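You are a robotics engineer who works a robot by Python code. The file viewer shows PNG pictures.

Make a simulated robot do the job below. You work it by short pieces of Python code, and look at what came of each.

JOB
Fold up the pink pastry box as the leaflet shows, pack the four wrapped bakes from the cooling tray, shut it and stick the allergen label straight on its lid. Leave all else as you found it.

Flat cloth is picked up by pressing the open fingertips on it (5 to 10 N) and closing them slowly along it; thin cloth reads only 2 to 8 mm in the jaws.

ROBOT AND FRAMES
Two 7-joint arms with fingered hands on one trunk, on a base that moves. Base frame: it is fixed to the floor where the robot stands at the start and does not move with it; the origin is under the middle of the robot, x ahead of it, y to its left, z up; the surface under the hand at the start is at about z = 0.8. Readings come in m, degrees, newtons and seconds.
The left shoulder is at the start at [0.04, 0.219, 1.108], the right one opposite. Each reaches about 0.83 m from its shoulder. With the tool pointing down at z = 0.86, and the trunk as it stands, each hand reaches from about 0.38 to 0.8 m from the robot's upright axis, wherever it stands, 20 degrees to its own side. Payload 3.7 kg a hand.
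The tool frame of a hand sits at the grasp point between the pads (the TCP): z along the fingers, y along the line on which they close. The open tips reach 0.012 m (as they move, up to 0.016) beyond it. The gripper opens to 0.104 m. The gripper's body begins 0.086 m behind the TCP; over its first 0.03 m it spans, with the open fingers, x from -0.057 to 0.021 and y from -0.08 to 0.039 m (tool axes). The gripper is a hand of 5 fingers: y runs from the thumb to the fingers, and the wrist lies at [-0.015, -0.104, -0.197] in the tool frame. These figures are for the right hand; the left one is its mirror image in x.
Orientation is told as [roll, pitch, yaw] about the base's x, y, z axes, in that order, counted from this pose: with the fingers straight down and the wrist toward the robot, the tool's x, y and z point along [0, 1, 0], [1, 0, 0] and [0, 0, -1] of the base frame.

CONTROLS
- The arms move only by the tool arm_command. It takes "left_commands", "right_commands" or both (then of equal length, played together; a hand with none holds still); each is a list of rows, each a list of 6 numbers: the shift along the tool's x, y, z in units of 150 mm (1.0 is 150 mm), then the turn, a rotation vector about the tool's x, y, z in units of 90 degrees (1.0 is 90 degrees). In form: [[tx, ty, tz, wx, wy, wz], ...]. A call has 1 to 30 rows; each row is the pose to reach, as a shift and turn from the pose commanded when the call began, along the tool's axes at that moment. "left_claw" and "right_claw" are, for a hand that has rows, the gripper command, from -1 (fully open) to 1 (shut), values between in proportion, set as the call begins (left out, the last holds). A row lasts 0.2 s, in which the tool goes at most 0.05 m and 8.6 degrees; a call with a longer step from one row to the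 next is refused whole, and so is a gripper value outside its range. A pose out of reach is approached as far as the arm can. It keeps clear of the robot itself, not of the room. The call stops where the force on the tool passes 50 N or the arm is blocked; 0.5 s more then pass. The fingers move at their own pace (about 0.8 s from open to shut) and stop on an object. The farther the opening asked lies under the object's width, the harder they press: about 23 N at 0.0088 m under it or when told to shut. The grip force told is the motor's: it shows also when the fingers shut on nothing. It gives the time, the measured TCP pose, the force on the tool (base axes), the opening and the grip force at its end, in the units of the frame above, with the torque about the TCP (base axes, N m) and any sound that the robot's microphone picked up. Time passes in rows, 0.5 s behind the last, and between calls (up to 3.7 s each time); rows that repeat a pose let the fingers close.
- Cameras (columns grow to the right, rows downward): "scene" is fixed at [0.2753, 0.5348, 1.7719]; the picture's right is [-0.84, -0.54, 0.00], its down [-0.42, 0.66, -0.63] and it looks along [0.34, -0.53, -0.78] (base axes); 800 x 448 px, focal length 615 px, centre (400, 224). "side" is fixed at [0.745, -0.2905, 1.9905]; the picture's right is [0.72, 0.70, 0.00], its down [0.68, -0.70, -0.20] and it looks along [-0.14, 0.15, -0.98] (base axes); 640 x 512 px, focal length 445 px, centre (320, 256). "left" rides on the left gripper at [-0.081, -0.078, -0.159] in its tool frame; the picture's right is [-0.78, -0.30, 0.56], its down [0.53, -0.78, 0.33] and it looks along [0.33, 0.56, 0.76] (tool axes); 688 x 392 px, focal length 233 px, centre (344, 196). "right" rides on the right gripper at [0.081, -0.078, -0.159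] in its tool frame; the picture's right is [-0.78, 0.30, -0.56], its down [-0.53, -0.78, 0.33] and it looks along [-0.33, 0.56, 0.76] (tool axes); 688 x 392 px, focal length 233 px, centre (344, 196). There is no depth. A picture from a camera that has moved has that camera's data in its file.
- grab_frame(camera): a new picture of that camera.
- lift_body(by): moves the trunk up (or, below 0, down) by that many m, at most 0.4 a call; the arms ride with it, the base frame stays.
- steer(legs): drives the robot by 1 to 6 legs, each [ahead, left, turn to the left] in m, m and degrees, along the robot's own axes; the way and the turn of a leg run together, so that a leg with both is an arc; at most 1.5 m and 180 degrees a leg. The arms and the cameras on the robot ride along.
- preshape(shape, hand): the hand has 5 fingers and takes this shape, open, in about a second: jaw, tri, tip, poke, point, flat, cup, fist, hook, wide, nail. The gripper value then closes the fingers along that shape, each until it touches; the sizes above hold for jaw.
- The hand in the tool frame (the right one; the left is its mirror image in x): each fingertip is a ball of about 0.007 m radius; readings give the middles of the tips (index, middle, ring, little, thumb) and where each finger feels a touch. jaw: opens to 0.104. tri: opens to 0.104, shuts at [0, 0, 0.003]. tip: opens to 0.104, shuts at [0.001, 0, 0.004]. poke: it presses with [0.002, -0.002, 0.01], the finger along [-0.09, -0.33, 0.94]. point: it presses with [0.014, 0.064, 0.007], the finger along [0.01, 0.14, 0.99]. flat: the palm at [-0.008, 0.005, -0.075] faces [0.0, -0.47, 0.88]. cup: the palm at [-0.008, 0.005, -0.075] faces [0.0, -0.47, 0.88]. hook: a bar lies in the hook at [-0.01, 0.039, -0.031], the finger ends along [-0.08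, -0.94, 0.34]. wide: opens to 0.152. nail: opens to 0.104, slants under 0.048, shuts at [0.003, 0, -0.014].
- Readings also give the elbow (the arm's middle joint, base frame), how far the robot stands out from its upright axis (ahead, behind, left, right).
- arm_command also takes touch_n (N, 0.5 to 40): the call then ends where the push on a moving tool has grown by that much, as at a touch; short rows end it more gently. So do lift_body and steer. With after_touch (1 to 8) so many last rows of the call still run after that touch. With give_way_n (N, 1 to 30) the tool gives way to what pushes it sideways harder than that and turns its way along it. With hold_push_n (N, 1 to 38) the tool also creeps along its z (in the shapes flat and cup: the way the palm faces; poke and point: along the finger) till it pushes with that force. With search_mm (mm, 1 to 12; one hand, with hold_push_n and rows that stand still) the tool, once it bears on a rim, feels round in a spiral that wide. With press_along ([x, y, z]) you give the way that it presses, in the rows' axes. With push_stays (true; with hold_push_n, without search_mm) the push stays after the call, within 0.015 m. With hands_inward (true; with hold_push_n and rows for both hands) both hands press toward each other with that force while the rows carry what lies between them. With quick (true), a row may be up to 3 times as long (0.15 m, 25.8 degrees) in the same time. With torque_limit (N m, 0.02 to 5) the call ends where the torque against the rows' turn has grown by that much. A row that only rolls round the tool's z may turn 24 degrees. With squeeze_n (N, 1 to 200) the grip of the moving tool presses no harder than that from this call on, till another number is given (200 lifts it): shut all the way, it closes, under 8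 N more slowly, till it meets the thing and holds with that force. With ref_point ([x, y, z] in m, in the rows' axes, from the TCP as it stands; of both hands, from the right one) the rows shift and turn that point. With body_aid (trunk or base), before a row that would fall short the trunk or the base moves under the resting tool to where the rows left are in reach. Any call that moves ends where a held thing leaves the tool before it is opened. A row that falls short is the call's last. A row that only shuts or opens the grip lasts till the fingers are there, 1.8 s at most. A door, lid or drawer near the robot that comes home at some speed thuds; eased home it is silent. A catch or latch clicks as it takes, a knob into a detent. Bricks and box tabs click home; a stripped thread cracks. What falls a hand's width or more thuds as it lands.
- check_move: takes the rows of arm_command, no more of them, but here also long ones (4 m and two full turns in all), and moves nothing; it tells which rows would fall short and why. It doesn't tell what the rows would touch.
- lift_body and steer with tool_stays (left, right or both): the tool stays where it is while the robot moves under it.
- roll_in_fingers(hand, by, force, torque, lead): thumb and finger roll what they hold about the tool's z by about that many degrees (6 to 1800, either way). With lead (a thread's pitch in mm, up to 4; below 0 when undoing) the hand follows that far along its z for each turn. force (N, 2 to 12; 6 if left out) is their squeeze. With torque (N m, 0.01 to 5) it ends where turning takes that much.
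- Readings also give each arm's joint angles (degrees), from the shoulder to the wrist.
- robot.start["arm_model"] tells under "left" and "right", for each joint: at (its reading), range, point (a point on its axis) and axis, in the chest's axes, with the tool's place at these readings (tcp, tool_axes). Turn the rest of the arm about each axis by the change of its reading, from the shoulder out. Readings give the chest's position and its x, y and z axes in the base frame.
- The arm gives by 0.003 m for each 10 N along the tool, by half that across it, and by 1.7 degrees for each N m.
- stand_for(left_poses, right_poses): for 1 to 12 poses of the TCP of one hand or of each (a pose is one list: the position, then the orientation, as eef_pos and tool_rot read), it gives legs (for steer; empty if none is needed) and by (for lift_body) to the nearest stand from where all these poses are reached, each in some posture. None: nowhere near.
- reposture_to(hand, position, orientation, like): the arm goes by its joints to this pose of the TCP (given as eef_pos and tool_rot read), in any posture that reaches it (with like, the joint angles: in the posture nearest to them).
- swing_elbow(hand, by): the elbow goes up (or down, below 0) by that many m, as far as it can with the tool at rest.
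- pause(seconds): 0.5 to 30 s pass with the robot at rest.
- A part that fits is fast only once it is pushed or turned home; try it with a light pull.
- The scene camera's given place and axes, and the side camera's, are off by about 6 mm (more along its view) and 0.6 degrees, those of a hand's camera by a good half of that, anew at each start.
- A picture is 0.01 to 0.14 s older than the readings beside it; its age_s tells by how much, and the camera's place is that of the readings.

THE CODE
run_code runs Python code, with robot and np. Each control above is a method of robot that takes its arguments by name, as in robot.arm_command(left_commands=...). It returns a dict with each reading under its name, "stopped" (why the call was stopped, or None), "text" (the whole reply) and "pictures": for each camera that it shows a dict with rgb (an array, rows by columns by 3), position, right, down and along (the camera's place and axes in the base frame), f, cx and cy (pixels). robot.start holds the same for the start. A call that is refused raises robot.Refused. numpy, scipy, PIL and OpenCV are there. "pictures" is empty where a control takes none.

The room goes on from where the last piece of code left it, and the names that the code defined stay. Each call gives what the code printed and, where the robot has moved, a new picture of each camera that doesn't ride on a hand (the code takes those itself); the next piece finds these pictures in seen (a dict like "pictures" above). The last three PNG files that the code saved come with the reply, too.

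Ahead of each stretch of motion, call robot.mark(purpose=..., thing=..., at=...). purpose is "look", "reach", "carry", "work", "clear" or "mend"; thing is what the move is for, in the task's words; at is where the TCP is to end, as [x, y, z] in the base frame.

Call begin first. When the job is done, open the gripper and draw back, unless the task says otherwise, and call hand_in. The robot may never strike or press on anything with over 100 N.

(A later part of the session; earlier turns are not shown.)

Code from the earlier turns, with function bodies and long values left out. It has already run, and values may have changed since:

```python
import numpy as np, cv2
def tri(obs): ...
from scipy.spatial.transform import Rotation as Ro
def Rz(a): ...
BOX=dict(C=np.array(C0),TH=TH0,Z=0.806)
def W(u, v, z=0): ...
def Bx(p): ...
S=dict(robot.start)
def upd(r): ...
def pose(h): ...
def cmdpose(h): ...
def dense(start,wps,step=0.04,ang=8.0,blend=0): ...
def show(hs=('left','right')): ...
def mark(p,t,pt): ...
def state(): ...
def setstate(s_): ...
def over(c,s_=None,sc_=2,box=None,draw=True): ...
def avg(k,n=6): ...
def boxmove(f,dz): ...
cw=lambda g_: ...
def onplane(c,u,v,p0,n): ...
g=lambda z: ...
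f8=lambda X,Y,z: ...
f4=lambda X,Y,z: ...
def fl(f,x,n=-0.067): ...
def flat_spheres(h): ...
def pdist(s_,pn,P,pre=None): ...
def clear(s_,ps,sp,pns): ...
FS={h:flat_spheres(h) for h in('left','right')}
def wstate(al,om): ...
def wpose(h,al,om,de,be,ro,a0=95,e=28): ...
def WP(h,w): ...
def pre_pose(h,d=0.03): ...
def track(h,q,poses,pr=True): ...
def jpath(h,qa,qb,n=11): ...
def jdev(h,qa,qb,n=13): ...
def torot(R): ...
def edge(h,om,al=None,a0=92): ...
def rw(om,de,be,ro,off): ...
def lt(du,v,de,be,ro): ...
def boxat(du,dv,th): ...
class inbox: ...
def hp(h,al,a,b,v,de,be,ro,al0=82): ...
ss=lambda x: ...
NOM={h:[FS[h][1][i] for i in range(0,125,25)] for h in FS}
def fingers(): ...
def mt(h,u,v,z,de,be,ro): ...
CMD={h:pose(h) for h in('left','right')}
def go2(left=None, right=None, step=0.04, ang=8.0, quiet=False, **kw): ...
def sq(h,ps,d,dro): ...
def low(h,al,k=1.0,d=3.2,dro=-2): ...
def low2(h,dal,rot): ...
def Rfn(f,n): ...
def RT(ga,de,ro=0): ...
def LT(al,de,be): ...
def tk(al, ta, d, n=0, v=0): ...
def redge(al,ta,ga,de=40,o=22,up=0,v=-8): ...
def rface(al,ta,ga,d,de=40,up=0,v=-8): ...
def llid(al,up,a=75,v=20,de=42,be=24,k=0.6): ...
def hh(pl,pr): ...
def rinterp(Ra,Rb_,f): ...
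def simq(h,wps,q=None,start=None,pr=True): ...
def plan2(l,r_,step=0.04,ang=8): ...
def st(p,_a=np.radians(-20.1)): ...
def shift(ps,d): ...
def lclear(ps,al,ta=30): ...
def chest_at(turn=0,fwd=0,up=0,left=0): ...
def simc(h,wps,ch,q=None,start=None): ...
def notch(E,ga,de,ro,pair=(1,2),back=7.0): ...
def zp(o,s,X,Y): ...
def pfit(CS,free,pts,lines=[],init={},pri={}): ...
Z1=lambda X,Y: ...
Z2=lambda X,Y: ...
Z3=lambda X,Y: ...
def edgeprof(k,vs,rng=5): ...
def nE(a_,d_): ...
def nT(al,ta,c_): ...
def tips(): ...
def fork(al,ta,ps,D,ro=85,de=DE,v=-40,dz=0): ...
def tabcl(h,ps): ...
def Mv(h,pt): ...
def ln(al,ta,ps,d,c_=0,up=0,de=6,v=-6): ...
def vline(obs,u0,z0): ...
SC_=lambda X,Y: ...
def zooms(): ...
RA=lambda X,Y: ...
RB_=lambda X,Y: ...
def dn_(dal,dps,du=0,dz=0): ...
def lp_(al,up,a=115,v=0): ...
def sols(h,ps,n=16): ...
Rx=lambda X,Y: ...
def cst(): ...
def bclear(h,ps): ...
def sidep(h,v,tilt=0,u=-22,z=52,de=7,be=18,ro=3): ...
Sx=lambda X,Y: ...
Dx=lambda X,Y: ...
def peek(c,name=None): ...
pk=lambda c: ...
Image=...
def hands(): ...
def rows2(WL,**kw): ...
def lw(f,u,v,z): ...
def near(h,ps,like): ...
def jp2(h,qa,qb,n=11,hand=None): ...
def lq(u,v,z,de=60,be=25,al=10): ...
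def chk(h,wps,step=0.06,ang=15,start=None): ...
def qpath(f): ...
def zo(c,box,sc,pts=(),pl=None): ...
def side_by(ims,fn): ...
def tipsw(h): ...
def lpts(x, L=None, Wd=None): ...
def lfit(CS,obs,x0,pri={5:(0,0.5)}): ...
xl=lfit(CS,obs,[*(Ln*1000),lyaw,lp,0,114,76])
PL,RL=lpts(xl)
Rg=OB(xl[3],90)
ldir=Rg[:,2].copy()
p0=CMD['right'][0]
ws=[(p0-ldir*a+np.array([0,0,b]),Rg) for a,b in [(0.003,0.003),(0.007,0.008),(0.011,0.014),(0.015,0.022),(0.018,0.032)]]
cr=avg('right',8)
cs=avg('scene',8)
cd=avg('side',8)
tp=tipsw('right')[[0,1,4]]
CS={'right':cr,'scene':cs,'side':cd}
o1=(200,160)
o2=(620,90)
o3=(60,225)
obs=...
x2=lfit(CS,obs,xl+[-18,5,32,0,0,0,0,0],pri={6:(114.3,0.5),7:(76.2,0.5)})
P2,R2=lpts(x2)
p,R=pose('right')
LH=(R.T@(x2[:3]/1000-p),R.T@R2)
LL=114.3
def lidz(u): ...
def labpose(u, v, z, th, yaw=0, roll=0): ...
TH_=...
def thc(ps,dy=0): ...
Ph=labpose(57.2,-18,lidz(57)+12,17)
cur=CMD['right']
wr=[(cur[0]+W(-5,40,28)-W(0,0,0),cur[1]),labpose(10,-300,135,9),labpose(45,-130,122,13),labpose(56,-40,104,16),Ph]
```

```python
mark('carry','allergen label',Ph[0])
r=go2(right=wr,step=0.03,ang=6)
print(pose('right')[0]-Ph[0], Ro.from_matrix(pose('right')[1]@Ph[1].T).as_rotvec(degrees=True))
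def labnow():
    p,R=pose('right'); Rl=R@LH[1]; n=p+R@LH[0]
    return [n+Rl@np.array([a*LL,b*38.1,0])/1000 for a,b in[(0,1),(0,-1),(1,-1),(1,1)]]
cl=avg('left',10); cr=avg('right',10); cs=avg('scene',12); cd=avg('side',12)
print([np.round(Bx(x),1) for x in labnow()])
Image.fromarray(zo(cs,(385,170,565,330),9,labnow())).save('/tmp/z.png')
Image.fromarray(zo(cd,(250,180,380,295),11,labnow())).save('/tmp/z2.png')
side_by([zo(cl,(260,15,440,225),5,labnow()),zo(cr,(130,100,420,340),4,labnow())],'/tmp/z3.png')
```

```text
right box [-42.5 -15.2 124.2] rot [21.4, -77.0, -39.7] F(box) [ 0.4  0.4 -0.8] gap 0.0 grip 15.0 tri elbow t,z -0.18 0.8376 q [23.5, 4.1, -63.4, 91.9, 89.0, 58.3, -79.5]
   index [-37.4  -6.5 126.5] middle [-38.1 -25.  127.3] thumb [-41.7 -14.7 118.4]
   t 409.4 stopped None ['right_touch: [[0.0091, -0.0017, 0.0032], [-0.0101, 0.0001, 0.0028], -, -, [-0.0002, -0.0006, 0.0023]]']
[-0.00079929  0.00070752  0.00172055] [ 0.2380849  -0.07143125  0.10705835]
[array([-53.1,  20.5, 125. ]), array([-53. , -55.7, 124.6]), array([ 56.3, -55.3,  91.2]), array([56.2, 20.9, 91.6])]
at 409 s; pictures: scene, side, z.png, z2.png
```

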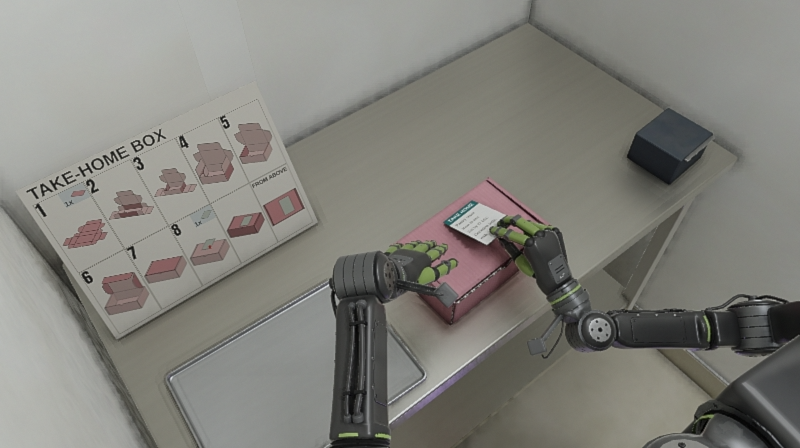

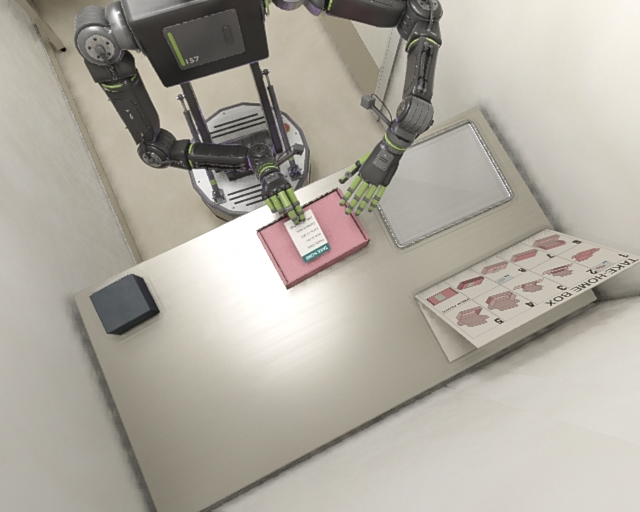

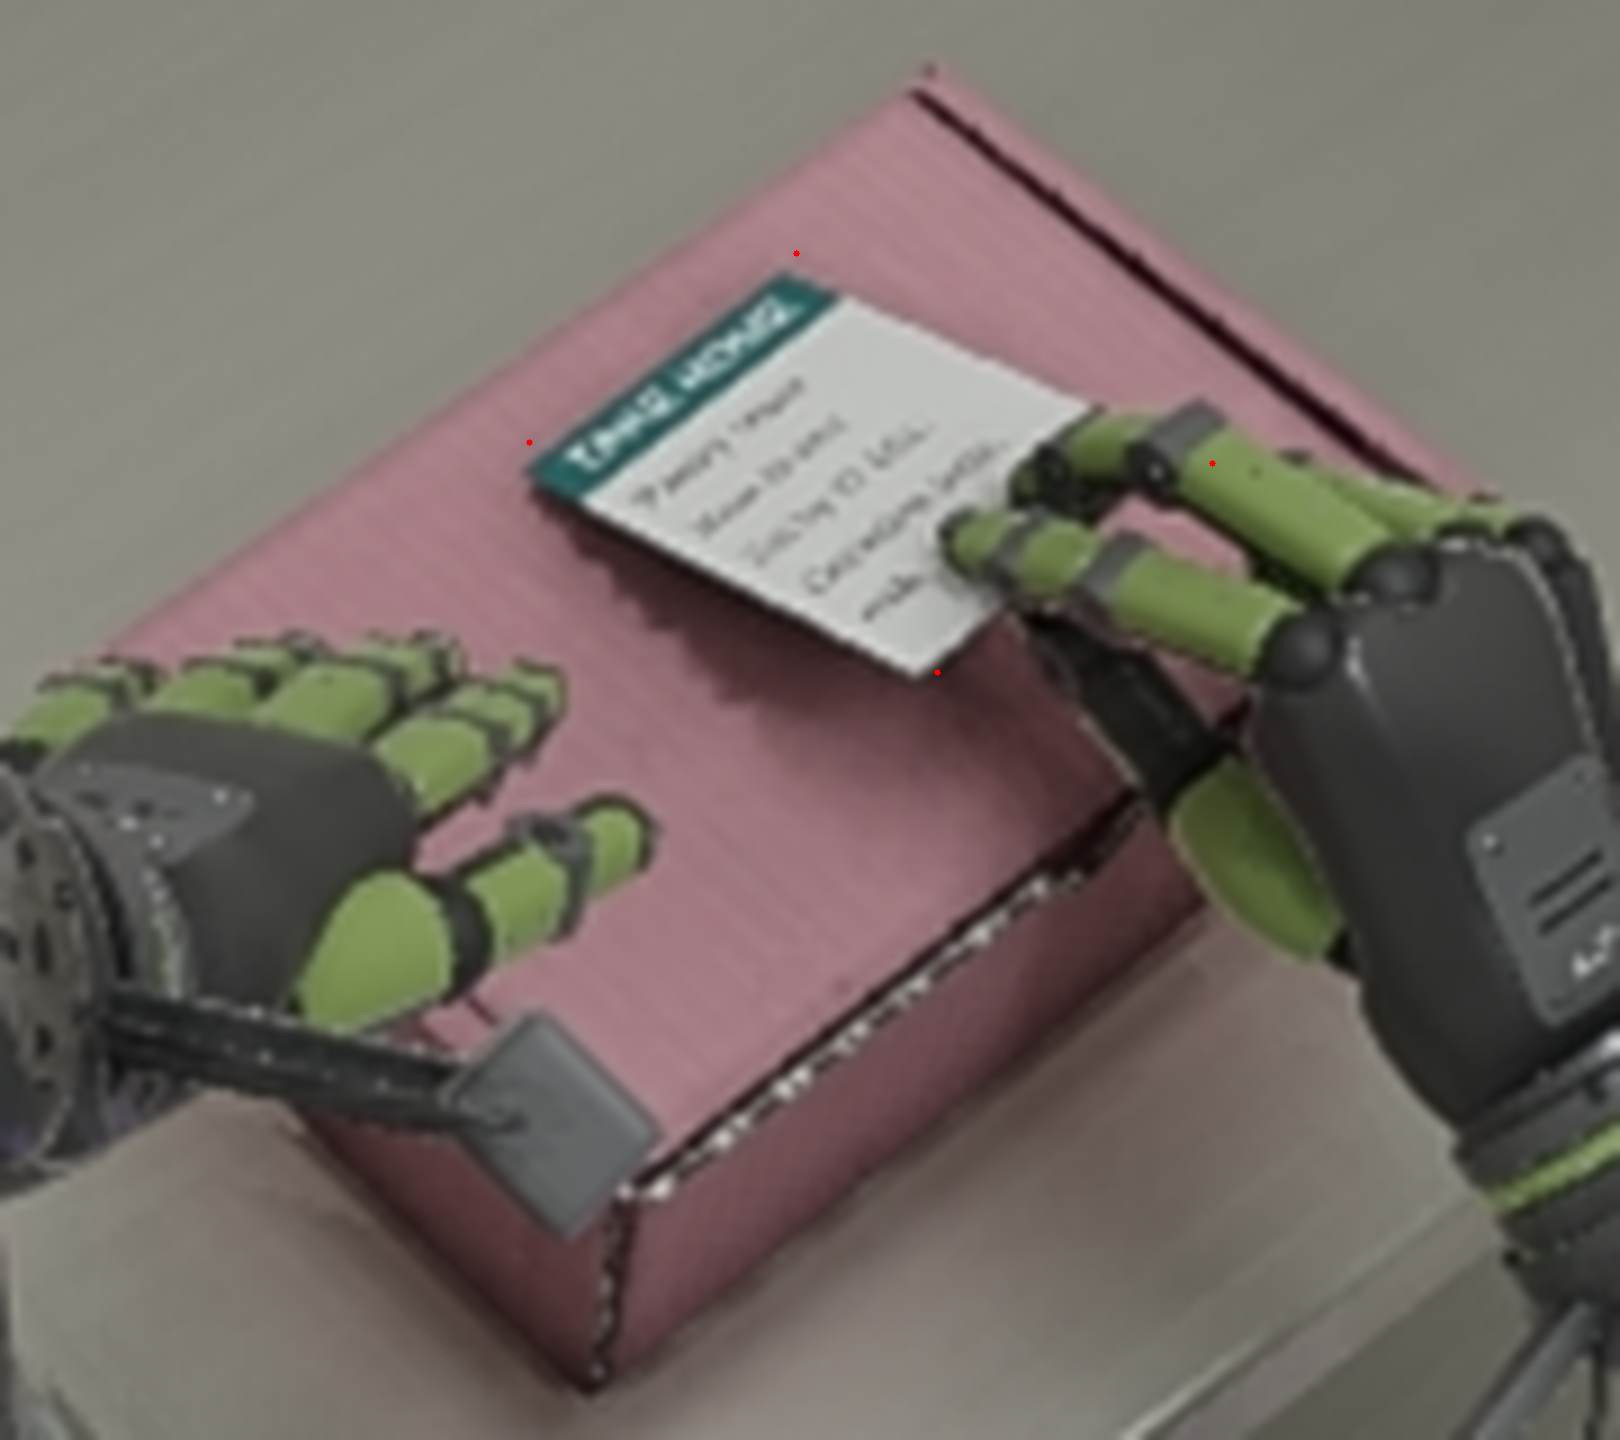

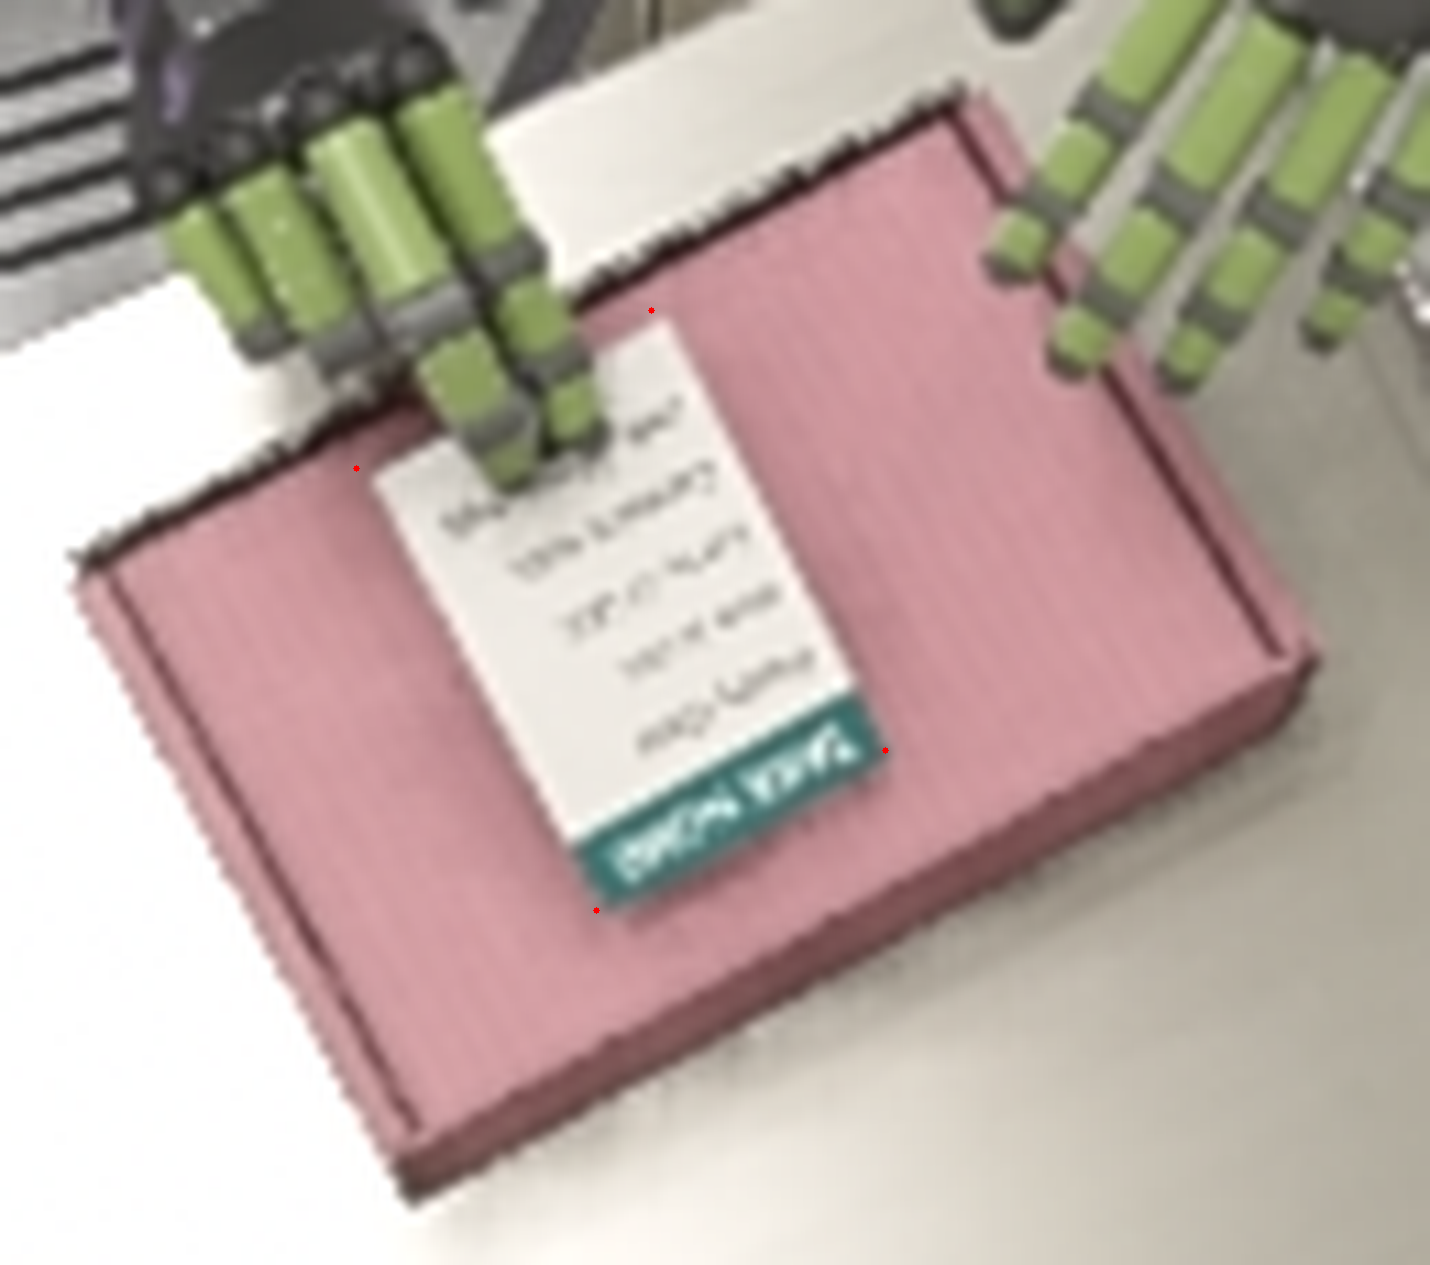

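View /tmp/z3.png

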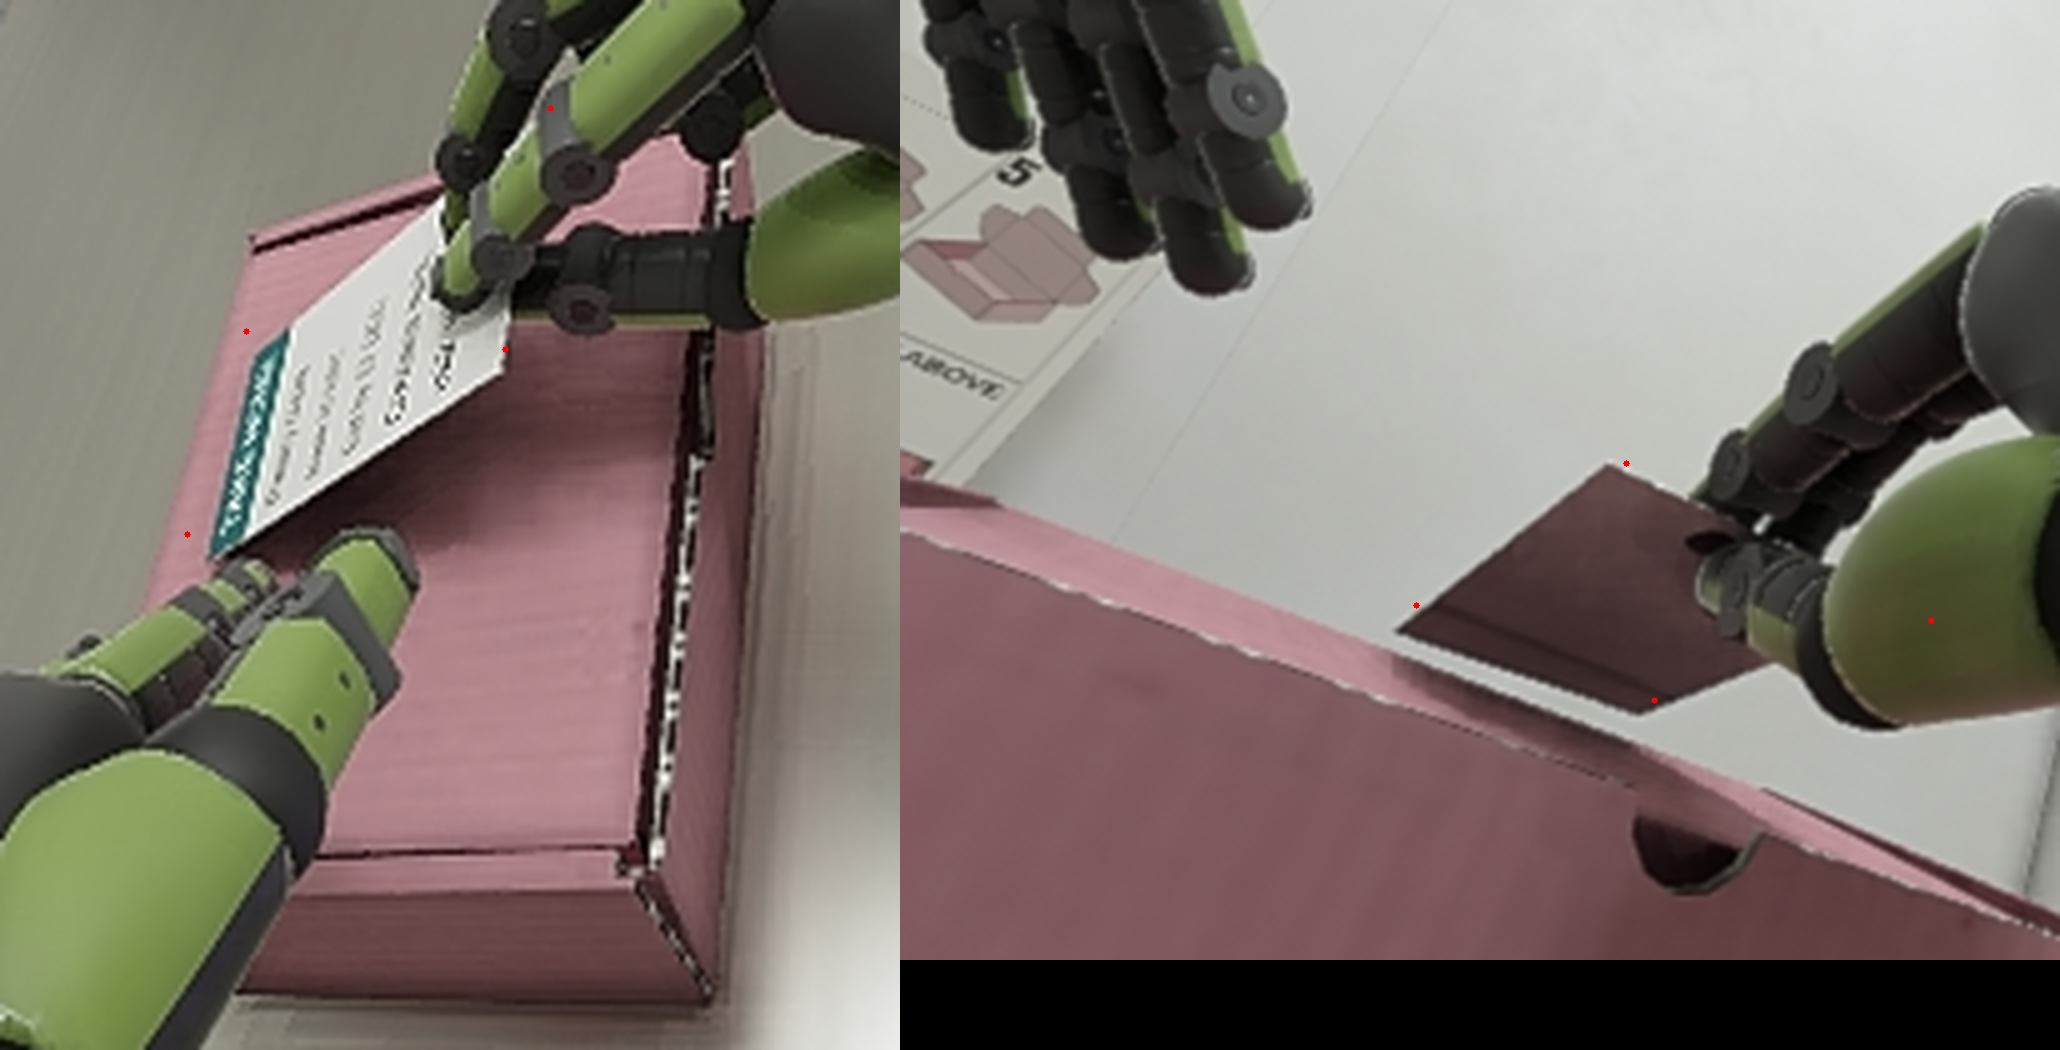

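```python
CS={'right':cr,'scene':cs,'side':cd,'left':cl}
oS=(385,170);oD=(250,180);oL=(260,15);oR=(130,100)
obs=[('scene','nl',zp(oS,9,917,680)),('scene','fl',zp(oS,9,524,473)),('scene','fr',zp(oS,9,786,268)),
('side','nl',zp(oD,11,668,314)),('side','nr',zp(oD,11,370,476)),('side','fr',zp(oD,11,606,916)),('side','fl',zp(oD,11,892,760)),
('left','nl',zp(oL,5,503,372)),('left','fl',zp(oL,5,208,559)),('left','fr',zp(oL,5,254,355)),
('right','nl',zp(oR,4,708,463)),('right','fl',zp(oR,4,496,631)),('right','fr',zp(oR,4,742,714))]
n0=(labnow()[0]+labnow()[1])/2*1000
x3=lfit(CS,obs,[*n0,-16.4,19,0,114.3,76.2],pri={6:(114.3,0.3),7:(76.2,0.3)})
pts=[('scene','sR',80,-201,zp(oS,9,935,58)),('scene','sL',-80,201,zp(oS,9,618,1190)),('scene','sL',-80,123.5,zp(oS,9,592,1393)),
('side','sR',80,-201,zp(oD,11,388,1162)),('side','sL',80,201,zp(oD,11,1322,648)),('side','sR',-80,-201,zp(oD,11,66,568)),('side','sL',-80,201,zp(oD,11,980,80)),
('left','sR',80,-201,zp(oL,5,250,232)),('left','sL',-80,201,zp(oL,5,645,886)),('left','sL',-80,123.5,zp(oL,5,714,1004)),
('right','F',-157,11,zp(oR,4,733,790)),('right','F',-157,-11,zp(oR,4,868,836))]
s1=pfit(CS,['x','y','th','dz'],pts)
s0=state(); setstate(s1); Rb=Rz(BOX['TH']); P3,R3=lpts(x3)
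print({k:np.round(Bx(v),1) for k,v in P3.items()}, 'yaw rel',x3[3]-s1['th'])
side_by([over(cs,s1,5,(385,170,565,330)),over(cd,s1,7,(250,180,380,295))],'/tmp/z.png')
side_by([over(cl,s1,4,(260,15,440,225)),over(cr,s1,3.5,(130,100,420,340))],'/tmp/z2.png')
```

```text
[483.3 -93.  926.7 -16.6  20.4  -2.3 114.4  76.2] 
 [ 0.3  0.  -0.2  0.2  0.1  0.6 -0.3 -0.2  0.1 -0.7 -0.1 -0.5 -0.1 -0.8 -0.6 -1.  -0.9 -0.1 -0.2 -1.  -0.5  0.6 -0.5  0.3 -0.1  0.2  0.1 -0. ]
{'x': 536.8, 'y': -95.3, 'th': -16.5, 'dz': -1.2} alpha -2.0
[ 0.6  1.4  1.3  1.4  1.7  1.3 -0.6 -0.2 -1.2  0.2 -0.7  0.2 -0.9  0.4  1.1 -0.3 -1.2 -2.7  0.9 -1.8 -0.3 -0.1 -3.4 -1. ]
{'nl': array([-52.4,  25. , 123.2]), 'nr': array([-51.5, -51.1, 126.1]), 'fr': array([ 55.7, -51.3,  86.2]), 'fl': array([54.8, 24.8, 83.3])} yaw rel -0.10394253472367865
at 409 s; pictures: z.png, z2.png
```

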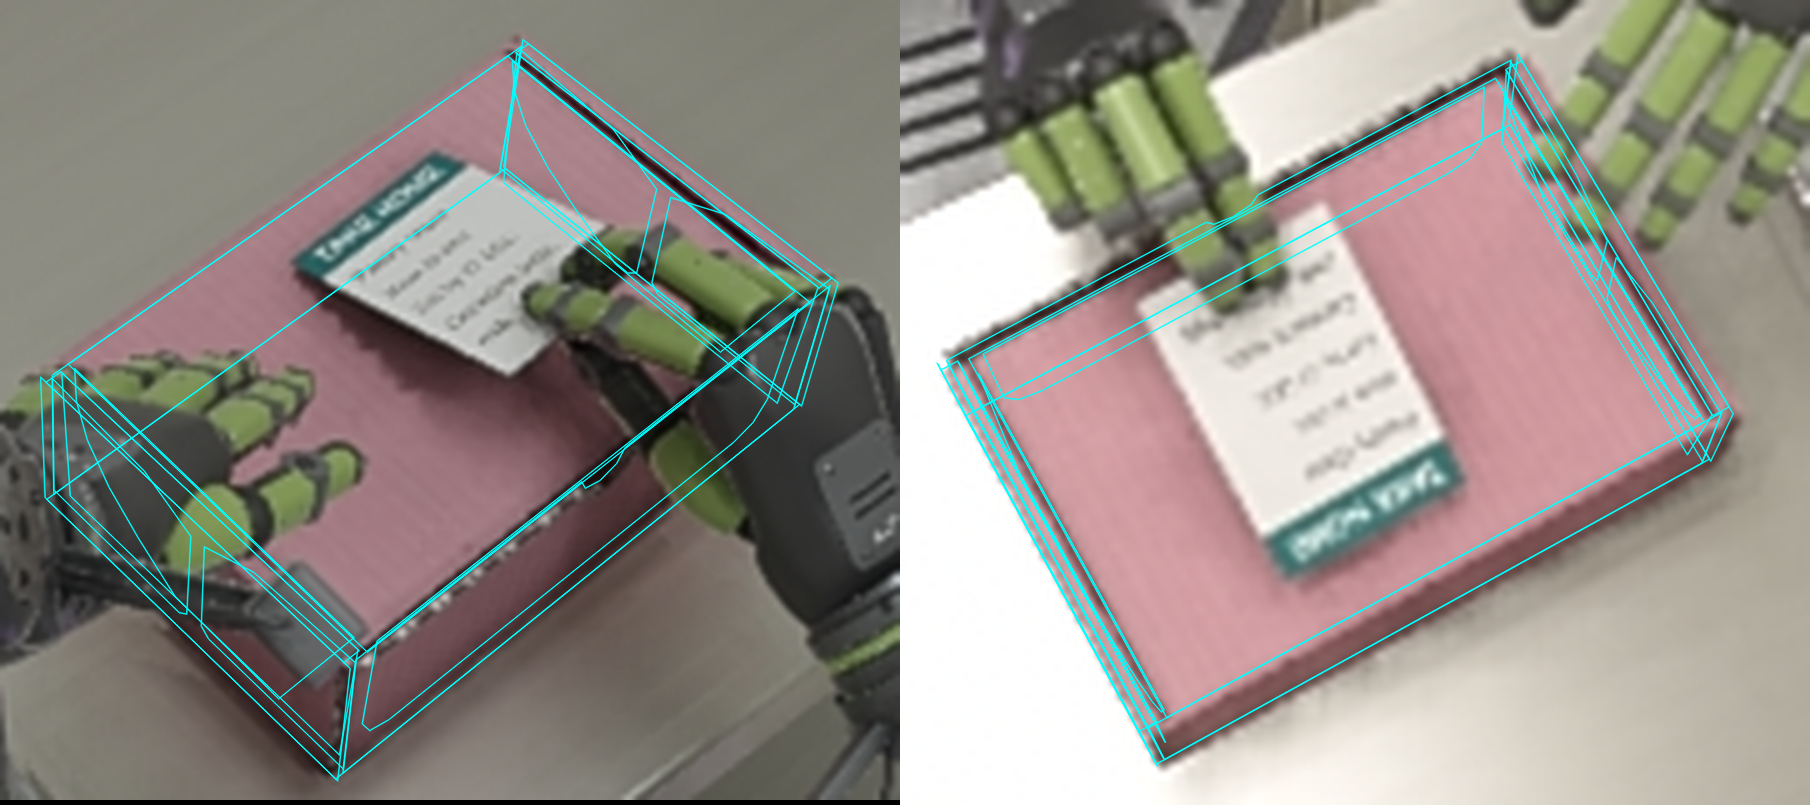

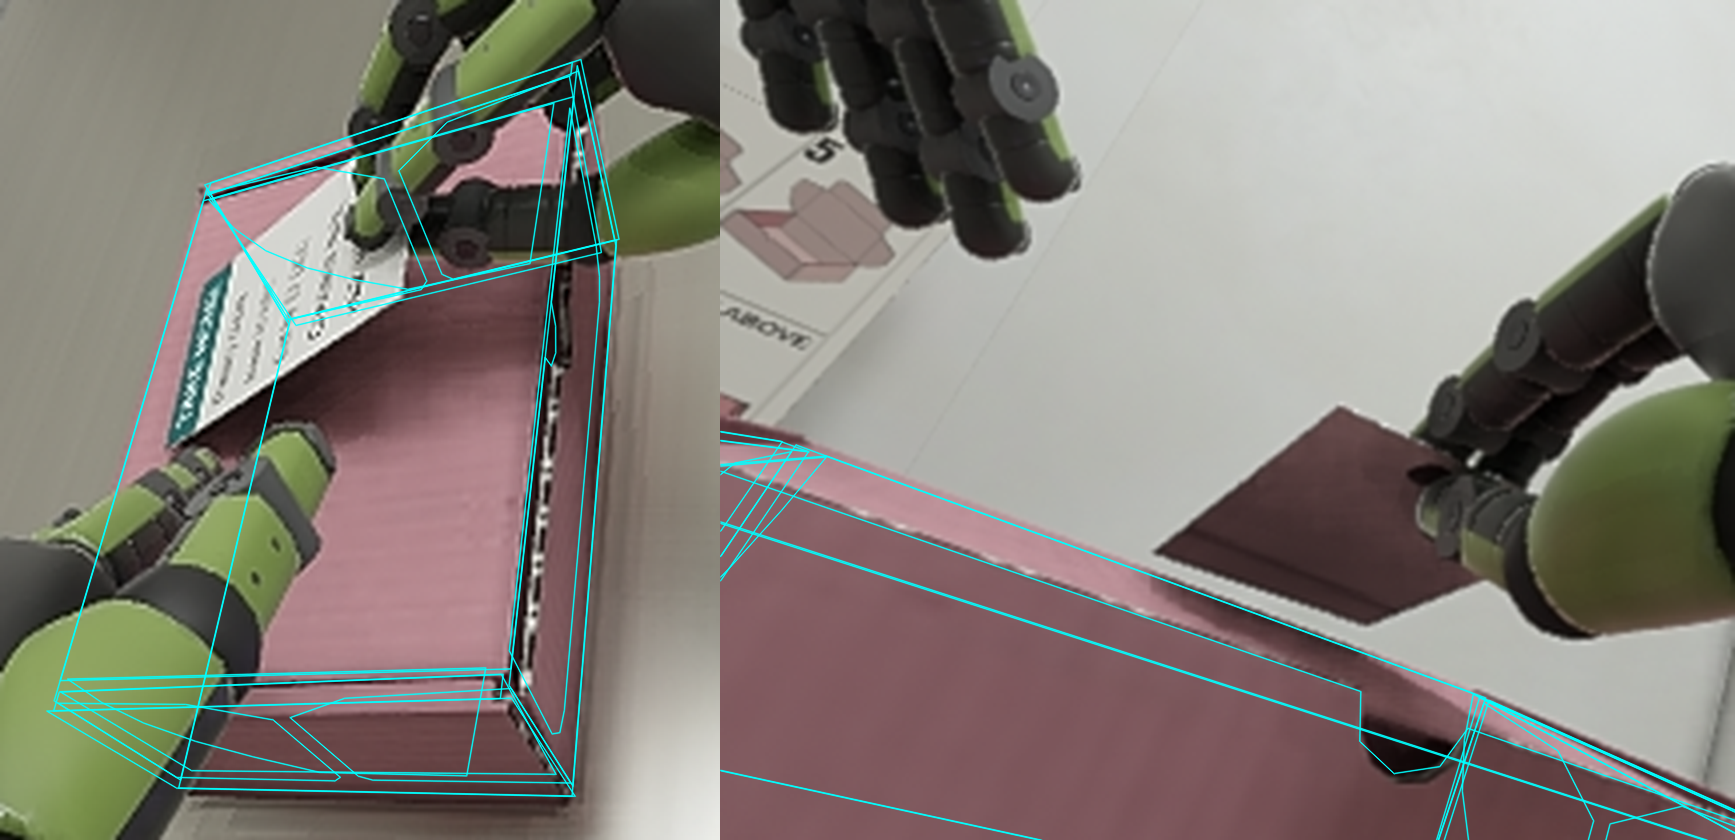

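```python
p,R=pose('right'); LH=(R.T@(x3[:3]/1000-p),R.T@R3); errR=p-CMD['right'][0]
Pl=labpose(58,-18,76.0,19.0); print(np.round(Bx(Pl[0]),1),thc(Pl),thc(Pl,6))
Pa=labpose(58,-18,82,19.6)
cmp_=lambda P:(P[0]-errR*0.8,P[1])
PinH=lq(43,-18,99,75,25,12)
print([np.round(Bx(PinH[0]+PinH[1]@t)) for t in NOM['left']])
wl=[lq(30,45,126,69,25,11),lq(41,-8,110,74,25,12),PinH]
rt=np.array(S['right_fingertips'])@Pl[1].T+Pl[0]
for ps in dense(CMD['left'],wl,0.03,8):
    A=FS['left'][1]@ps[1].T+ps[0]; B=np.array([Bx(a) for a in A]); rr=FS['left'][2]*1000
    on=(abs(B[:,1]+18)<38+rr)&(B[:,0]<58+rr)&(B[:,0]>-50-rr)
    print(round((np.linalg.norm(A[:,None]-rt[None,:2],axis=2)*1000-rr[:,None]-8).min()), round(((B[on,2]-77.5-(58-B[on,0])*np.tan(np.radians(19.5)))*0.94-rr[on]).min(),1) if on.any() else None,end=' | ')
print(); print(simq('left',wl)[:2])
```

```text
[-41.4 -18.5 112.9] [25, 22, 16, 9, 10, 28, 32, 34, 80, 103, 122] [19, 17, 12, 5, 9, 28, 32, 34, 80, 103, 122]
[array([ 20., -14., 109.]), array([ 43., -18.,  99.]), array([61., -4., 99.]), array([ 80.,  24., 107.]), array([-14.,  19., 136.])]
83 None | 69 None | 58 None | 43 23.1 | 36 17.4 | 25 7.7 | 
   left [ 65.  51. -55.  85.  99. -76. -28.] elbow [0.41 0.37 1.04] t 0.49
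   left [ 67.  40. -57.  75.  98. -77. -33.] elbow [0.43 0.32 1.04] t 0.44
   left [ 67.  38. -58.  72.  98. -76. -35.] elbow [0.43 0.31 1.03] t 0.43
(38, np.float64(0.0))
at 409 s; pictures: none, as the robot has not moved
```

```python
mark('carry','allergen label',Pl[0])
WL={'left':dense(CMD['left'],wl,0.03,7)}
n=len(WL['left'])
a,b=cmp_(Pa),cmp_(Pl); c0=CMD['right']
def mix(A,B,f): return (A[0]+(B[0]-A[0])*f,rinterp(A[1],B[1],f))
WL['right']=[mix(c0,a,(i+1)/(n-3)) for i in range(n-3)]+[mix(a,b,f) for f in(0.4,0.75,1)]
r=rows2(WL); show()
def look():
    global cl,cr,cs,cd
    cl=avg('left',8); cr=avg('right',8); cs=avg('scene',10); cd=avg('side',10)
    tg=[W(u,v,lidz(u)-0.8) for u,v in[(58,20.1),(58,-56.1),(-56.3,-56.1),(-56.3,20.1)]]
    side_by([zo(cs,(385,170,565,330),5.5,tg),zo(cd,(250,180,380,295),7.5,tg)],'/tmp/z.png')
    side_by([zo(cl,(250,20,470,260),4,tg),zo(cr,(130,100,420,340),3.6,tg)],'/tmp/z2.png')
look()
```

```text
left box [ 1.  78.9 84.4] rot [-11.6, -0.6, -91.2] F(box) [-0.2 -0.2  0. ] gap 0.0 grip 0.1 flat elbow t,z 0.432 1.0286 q [65.6, 38.7, -56.0, 73.0, 97.3, -76.8, -34.9]
   index [ 20.1 -16.6 113.6] middle [ 43.4 -19.3 102.1] thumb [-13.8  18.  139.6]
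right box [-41.8 -17.9 111.1] rot [33.8, -77.0, -52.2] F(box) [ 0.2  0.1 -0.6] gap 0.0 grip 14.9 tri elbow t,z -0.181 0.8396 q [23.9, 4.4, -64.7, 89.0, 86.6, 61.2, -73.4]
   index [-37.5  -8.  114.4] middle [-37.9 -27.4 114.7] thumb [-40.9 -17.1 105.4]
   t 411.5 stopped None ['right_touch: [[0.0086, -0.0014, 0.003], [-0.0085, -0.0007, 0.0029], -, -, [0.0015, -0.0007, 0.0029]]']
at 412 s; pictures: scene, side, z.png, z2.png
```

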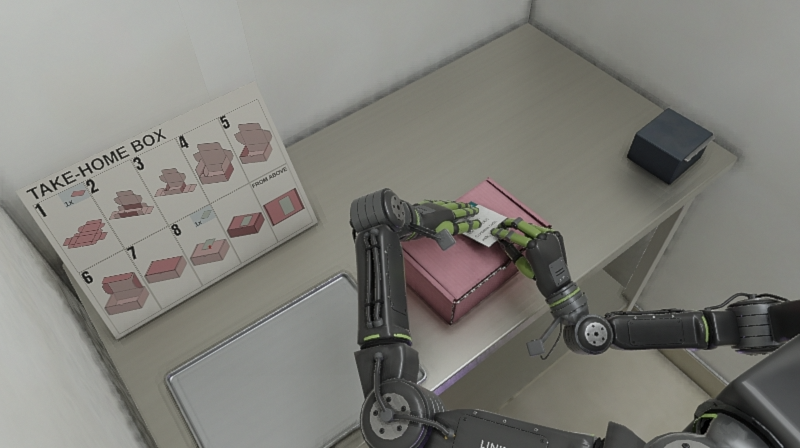

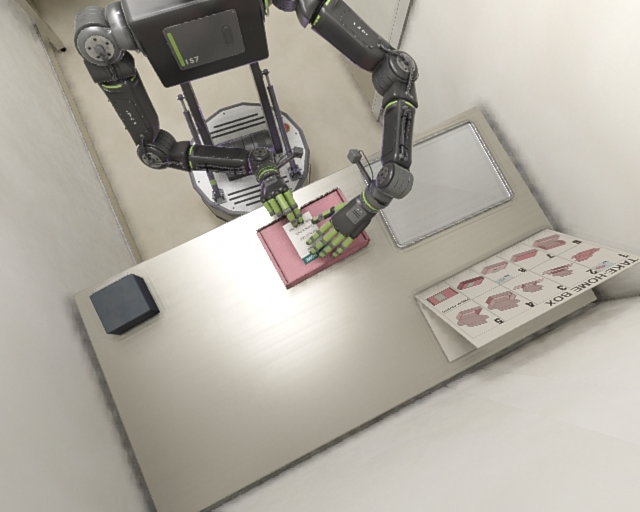

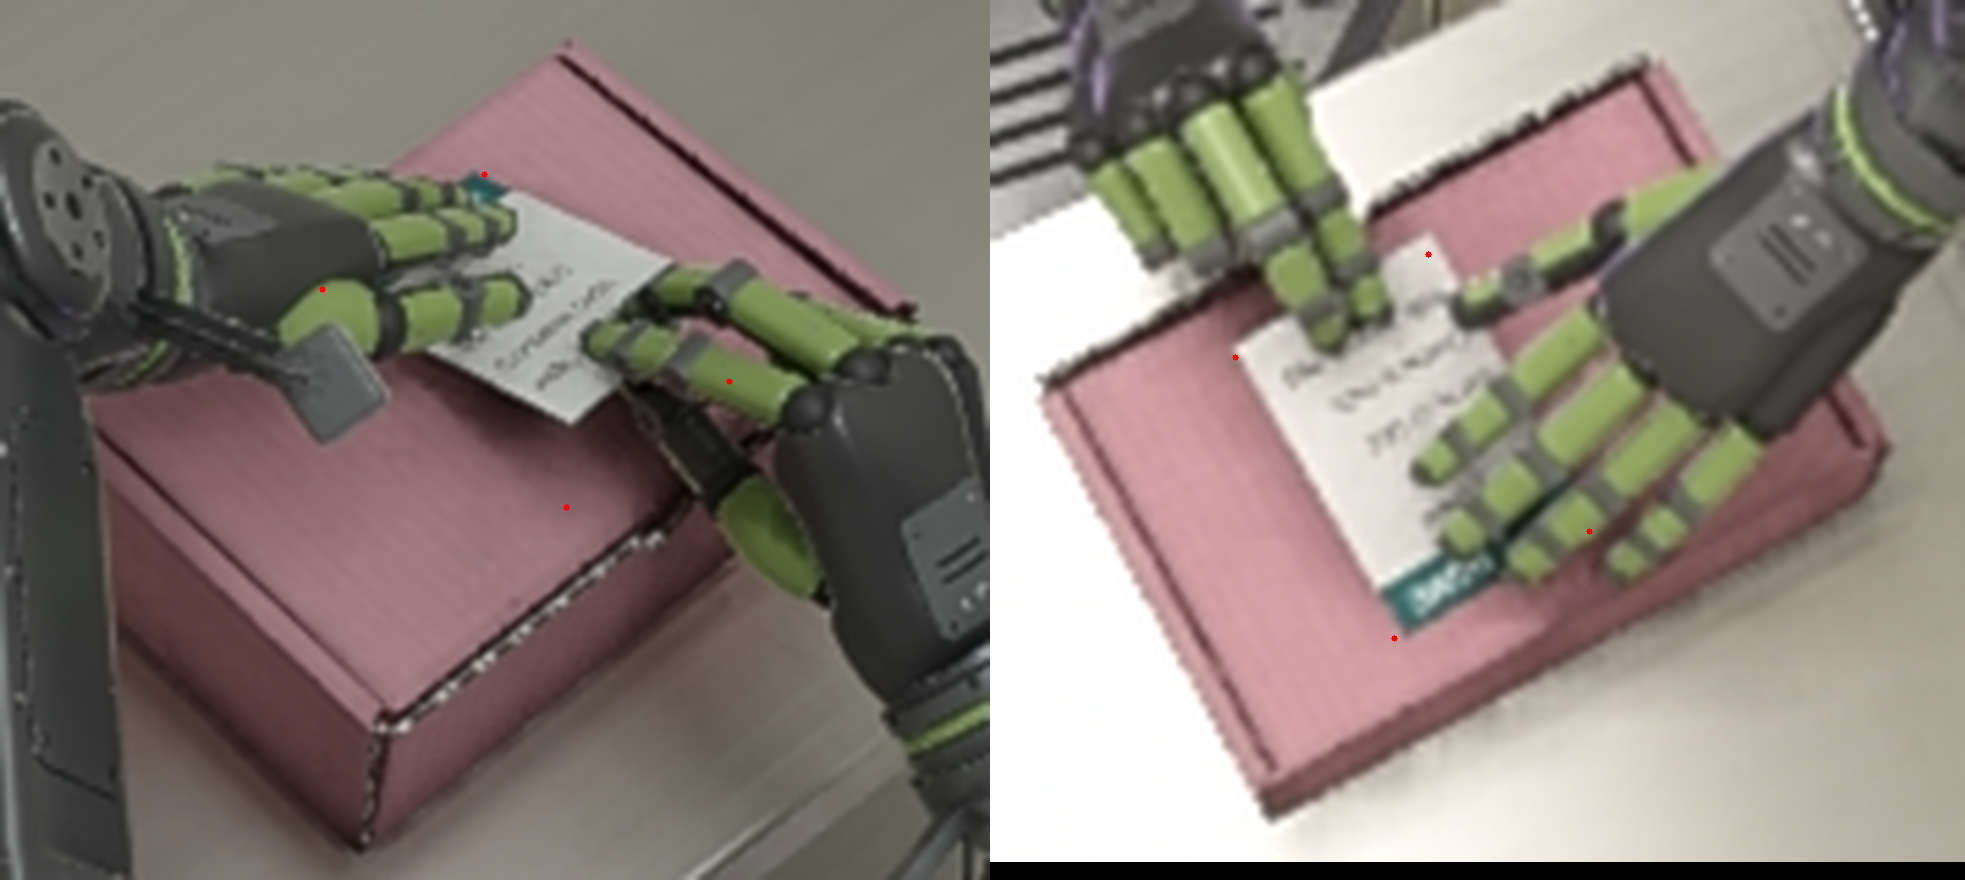

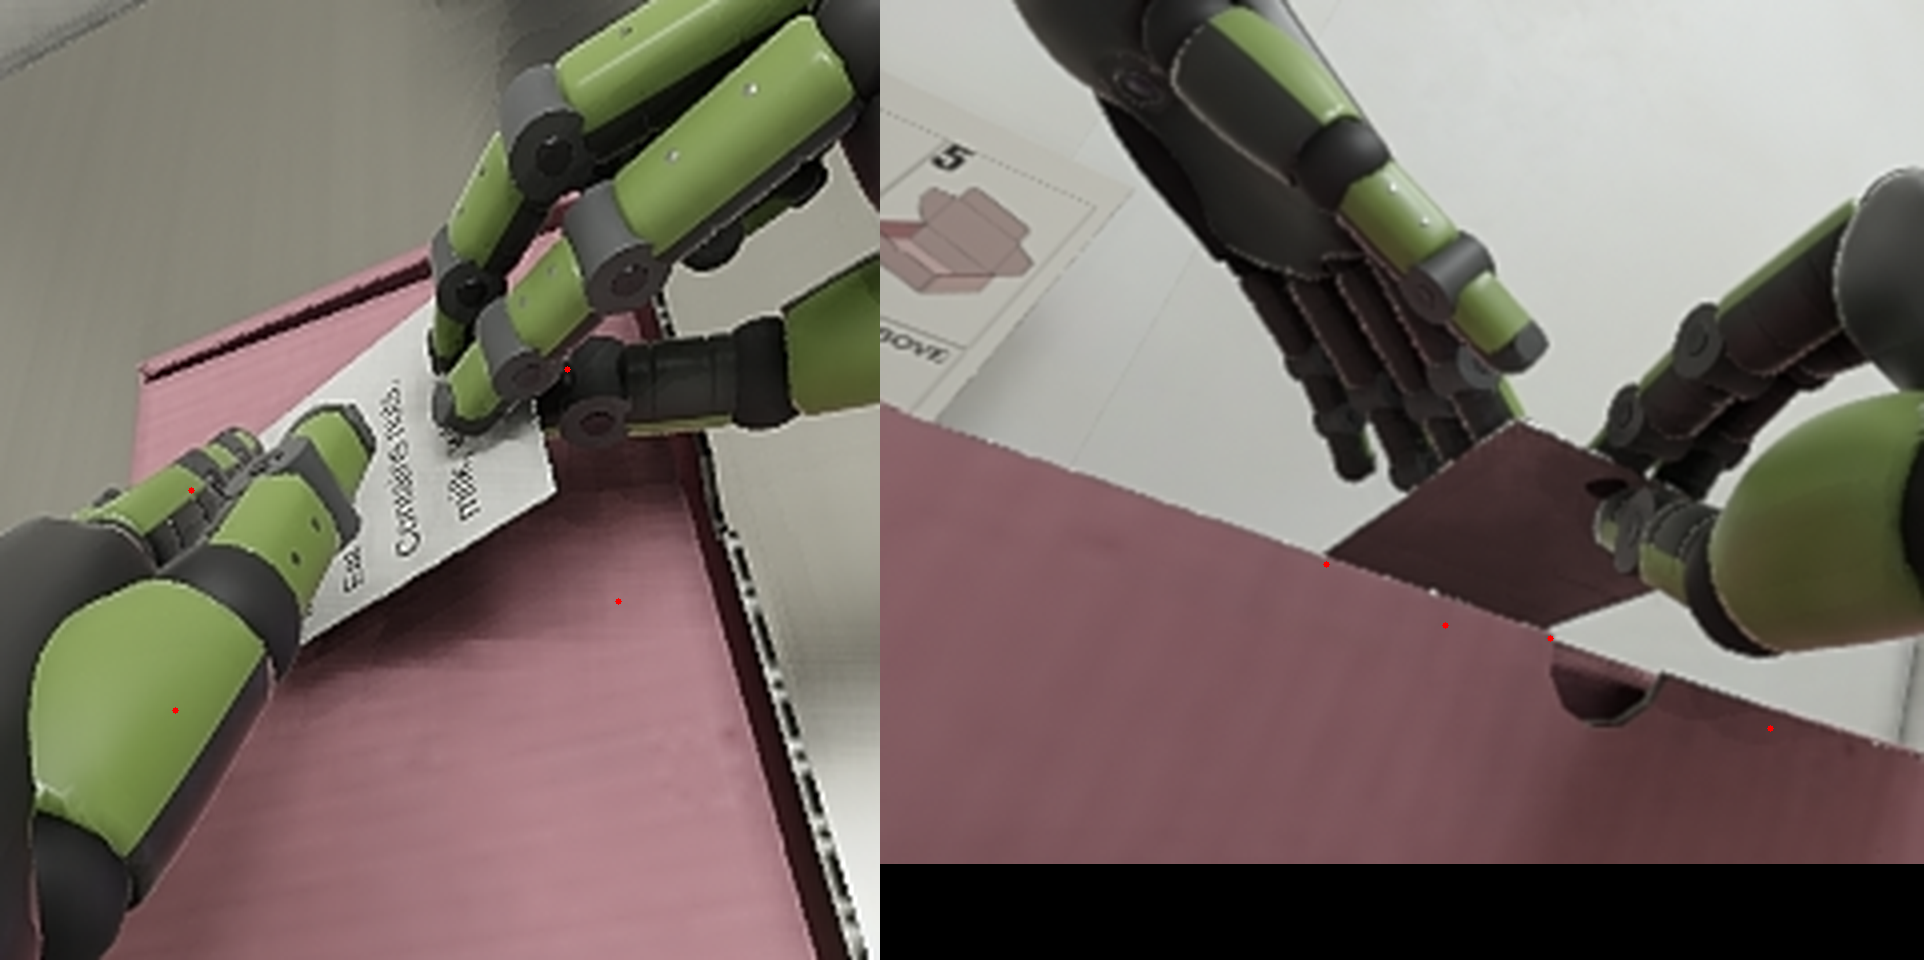

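```python
CS={'right':cr,'scene':cs,'side':cd,'left':cl}
obs=[('scene','nl',zp(oS,5.5,574,423)),('scene','fr',zp(oS,5.5,478,172)),
('side','nl',zp(oD,7.5,443,232)),('side','nr',zp(oD,7.5,240,343)),('side','fr',zp(oD,7.5,414,636)),
('left','nl',zp((250,20),4,558,492)),
('right','nl',zp(oR,3.6,638,420)),('right','fl',zp(oR,3.6,445,554)),('right','fr',zp(oR,3.6,665,628))]
x4=lfit(CS,obs,x3,pri={6:(114.3,0.3),7:(76.2,0.3)}); P4,R4=lpts(x4)
print({k:np.round(Bx(v),1) for k,v in P4.items()}, 'yaw rel',x4[3]-s1['th']); print(thc(pose('right')),thc(pose('right'),6))
```

```text
[482.5 -98.9 914.5 -15.   16.9   0.1 114.3  76.1] 
 [-0.5  0.4 -0.1 -0.4 -0.6 -0.1  0.3 -0.1 -0.5  0.1 -0.   0.2  0.4 -0.1 -0.3 -0.1  0.1  0.2 -0.1 -0.1]
{'nl': array([-52. ,  19.1, 112.5]), 'nr': array([-50.1, -57. , 112.4]), 'fr': array([ 59.2, -54.1,  79.3]), 'fl': array([57.3, 22. , 79.4])} yaw rel 1.4918505954973185
[23, 20, 14, 7, 10, 27, 30, 33, 80, 104, 123] [17, 15, 10, 4, 9, 27, 30, 33, 80, 104, 123]
at 412 s; pictures: none, as the robot has not moved
```

```python
cen=sum(P4.values())/4
Rr=Rz(np.radians(-1.5)); c0=CMD['right']; Pr=(cen+Rr@(c0[0]-cen)+(W(0,-0.4,0)-W(0,0,0)),Rr@c0[1])
Pin0=lq(43,-18,91,75,25,12)
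mark('work','allergen label',Pin0[0])
r=rows2({'right':[mix(c0,Pr,0.6),Pr,Pr],'left':[mix(CMD['left'],Pin0,f) for f in(0.4,0.75,1)]}); show()
dn=[float(x) for x in CMD['left'][1].T@np.array([0,0,-1.0])]
r=upd(robot.arm_command(left_commands=[[0]*6]*6,hold_push_n=3,press_along=dn,push_stays=True)); CMD['left']=cmdpose('left'); show(); print(r['text'][:200], S.get('left_mean force'))
look()
```

```text
left box [-1.3 79.3 76.1] rot [-11.7, -0.6, -91.1] F(box) [-0.5  0.6  0.7] gap 0.0 grip 0.1 flat elbow t,z 0.433 1.0244 q [64.7, 38.8, -56.0, 73.0, 97.1, -76.1, -35.4]
   index [ 18.  -16.2 105.3] middle [ 41.3 -18.9  93.8] thumb [-15.9  18.4 131.3]
right box [-41.7 -16.9 111.8] rot [32.9, -77.1, -53.1] F(box) [-0.8  0.3  1.2] gap 0.0 grip 15.0 tri elbow t,z -0.175 0.8408 q [23.6, 3.1, -64.4, 88.3, 86.2, 62.4, -74.7]
   index [-37.1  -7.2 115.1] middle [-38.1 -26.6 115.5] thumb [-40.7 -16.2 106.1]
   t 412.4 stopped None ['right_touch: [[0.0086, -0.0022, 0.0032], [-0.0093, 0.0004, 0.003], -, -, [0.0004, -0.0012, 0.0032]]']
left box [-0.2 79.4 70.8] rot [-11.6, -1.0, -91.2] F(box) [1.5 0.9 1.5] gap 0.0 grip 0.1 flat elbow t,z 0.432 1.0229 q [64.0, 38.8, -55.9, 72.9, 97.1, -75.5, -36.0]
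   index [ 18.8 -16.  100.6] middle [ 42.2 -19.5  90.3] thumb [-15.2  18.9 126.4]
right box [-41.7 -16.9 111.8] rot [33.0, -77.1, -53.1] F(box) [ 0.4  0.2 -0.3] gap 0.0 grip 14.8 tri elbow t,z -0.175 0.8408 q [23.6, 3.1, -64.4, 88.2, 86.2, 62.4, -74.7]
   index [-37.1  -7.2 115.1] middle [-38.1 -26.6 115.5] thumb [-40.7 -16.2 106.1]
   t 414.0 stopped None ['left_touch: [-, [0.0089, 0.1053, -0.014], -, -, -]', 'right_touch: [[0.009, -0.0019, 0.0033], [-0.0092, -0.0003, 0.0031], -, -, [0.0015, -0.001, 0.0025]]']
clock: 414.0
left_eef_pos: [0.5591, -0.0191, 0.8728]
left_tool_rot: [-11.6, -1.0, -91.2]
left_contact_force: [1.7, 0.4, 1.5]
left_mean force: [0.33, 0.35, 1.09]
left_still pressing with: 3
left_wrist_ [0.33, 0.35, 1.09]
at 414 s; pictures: scene, side, z.png, z2.png
```

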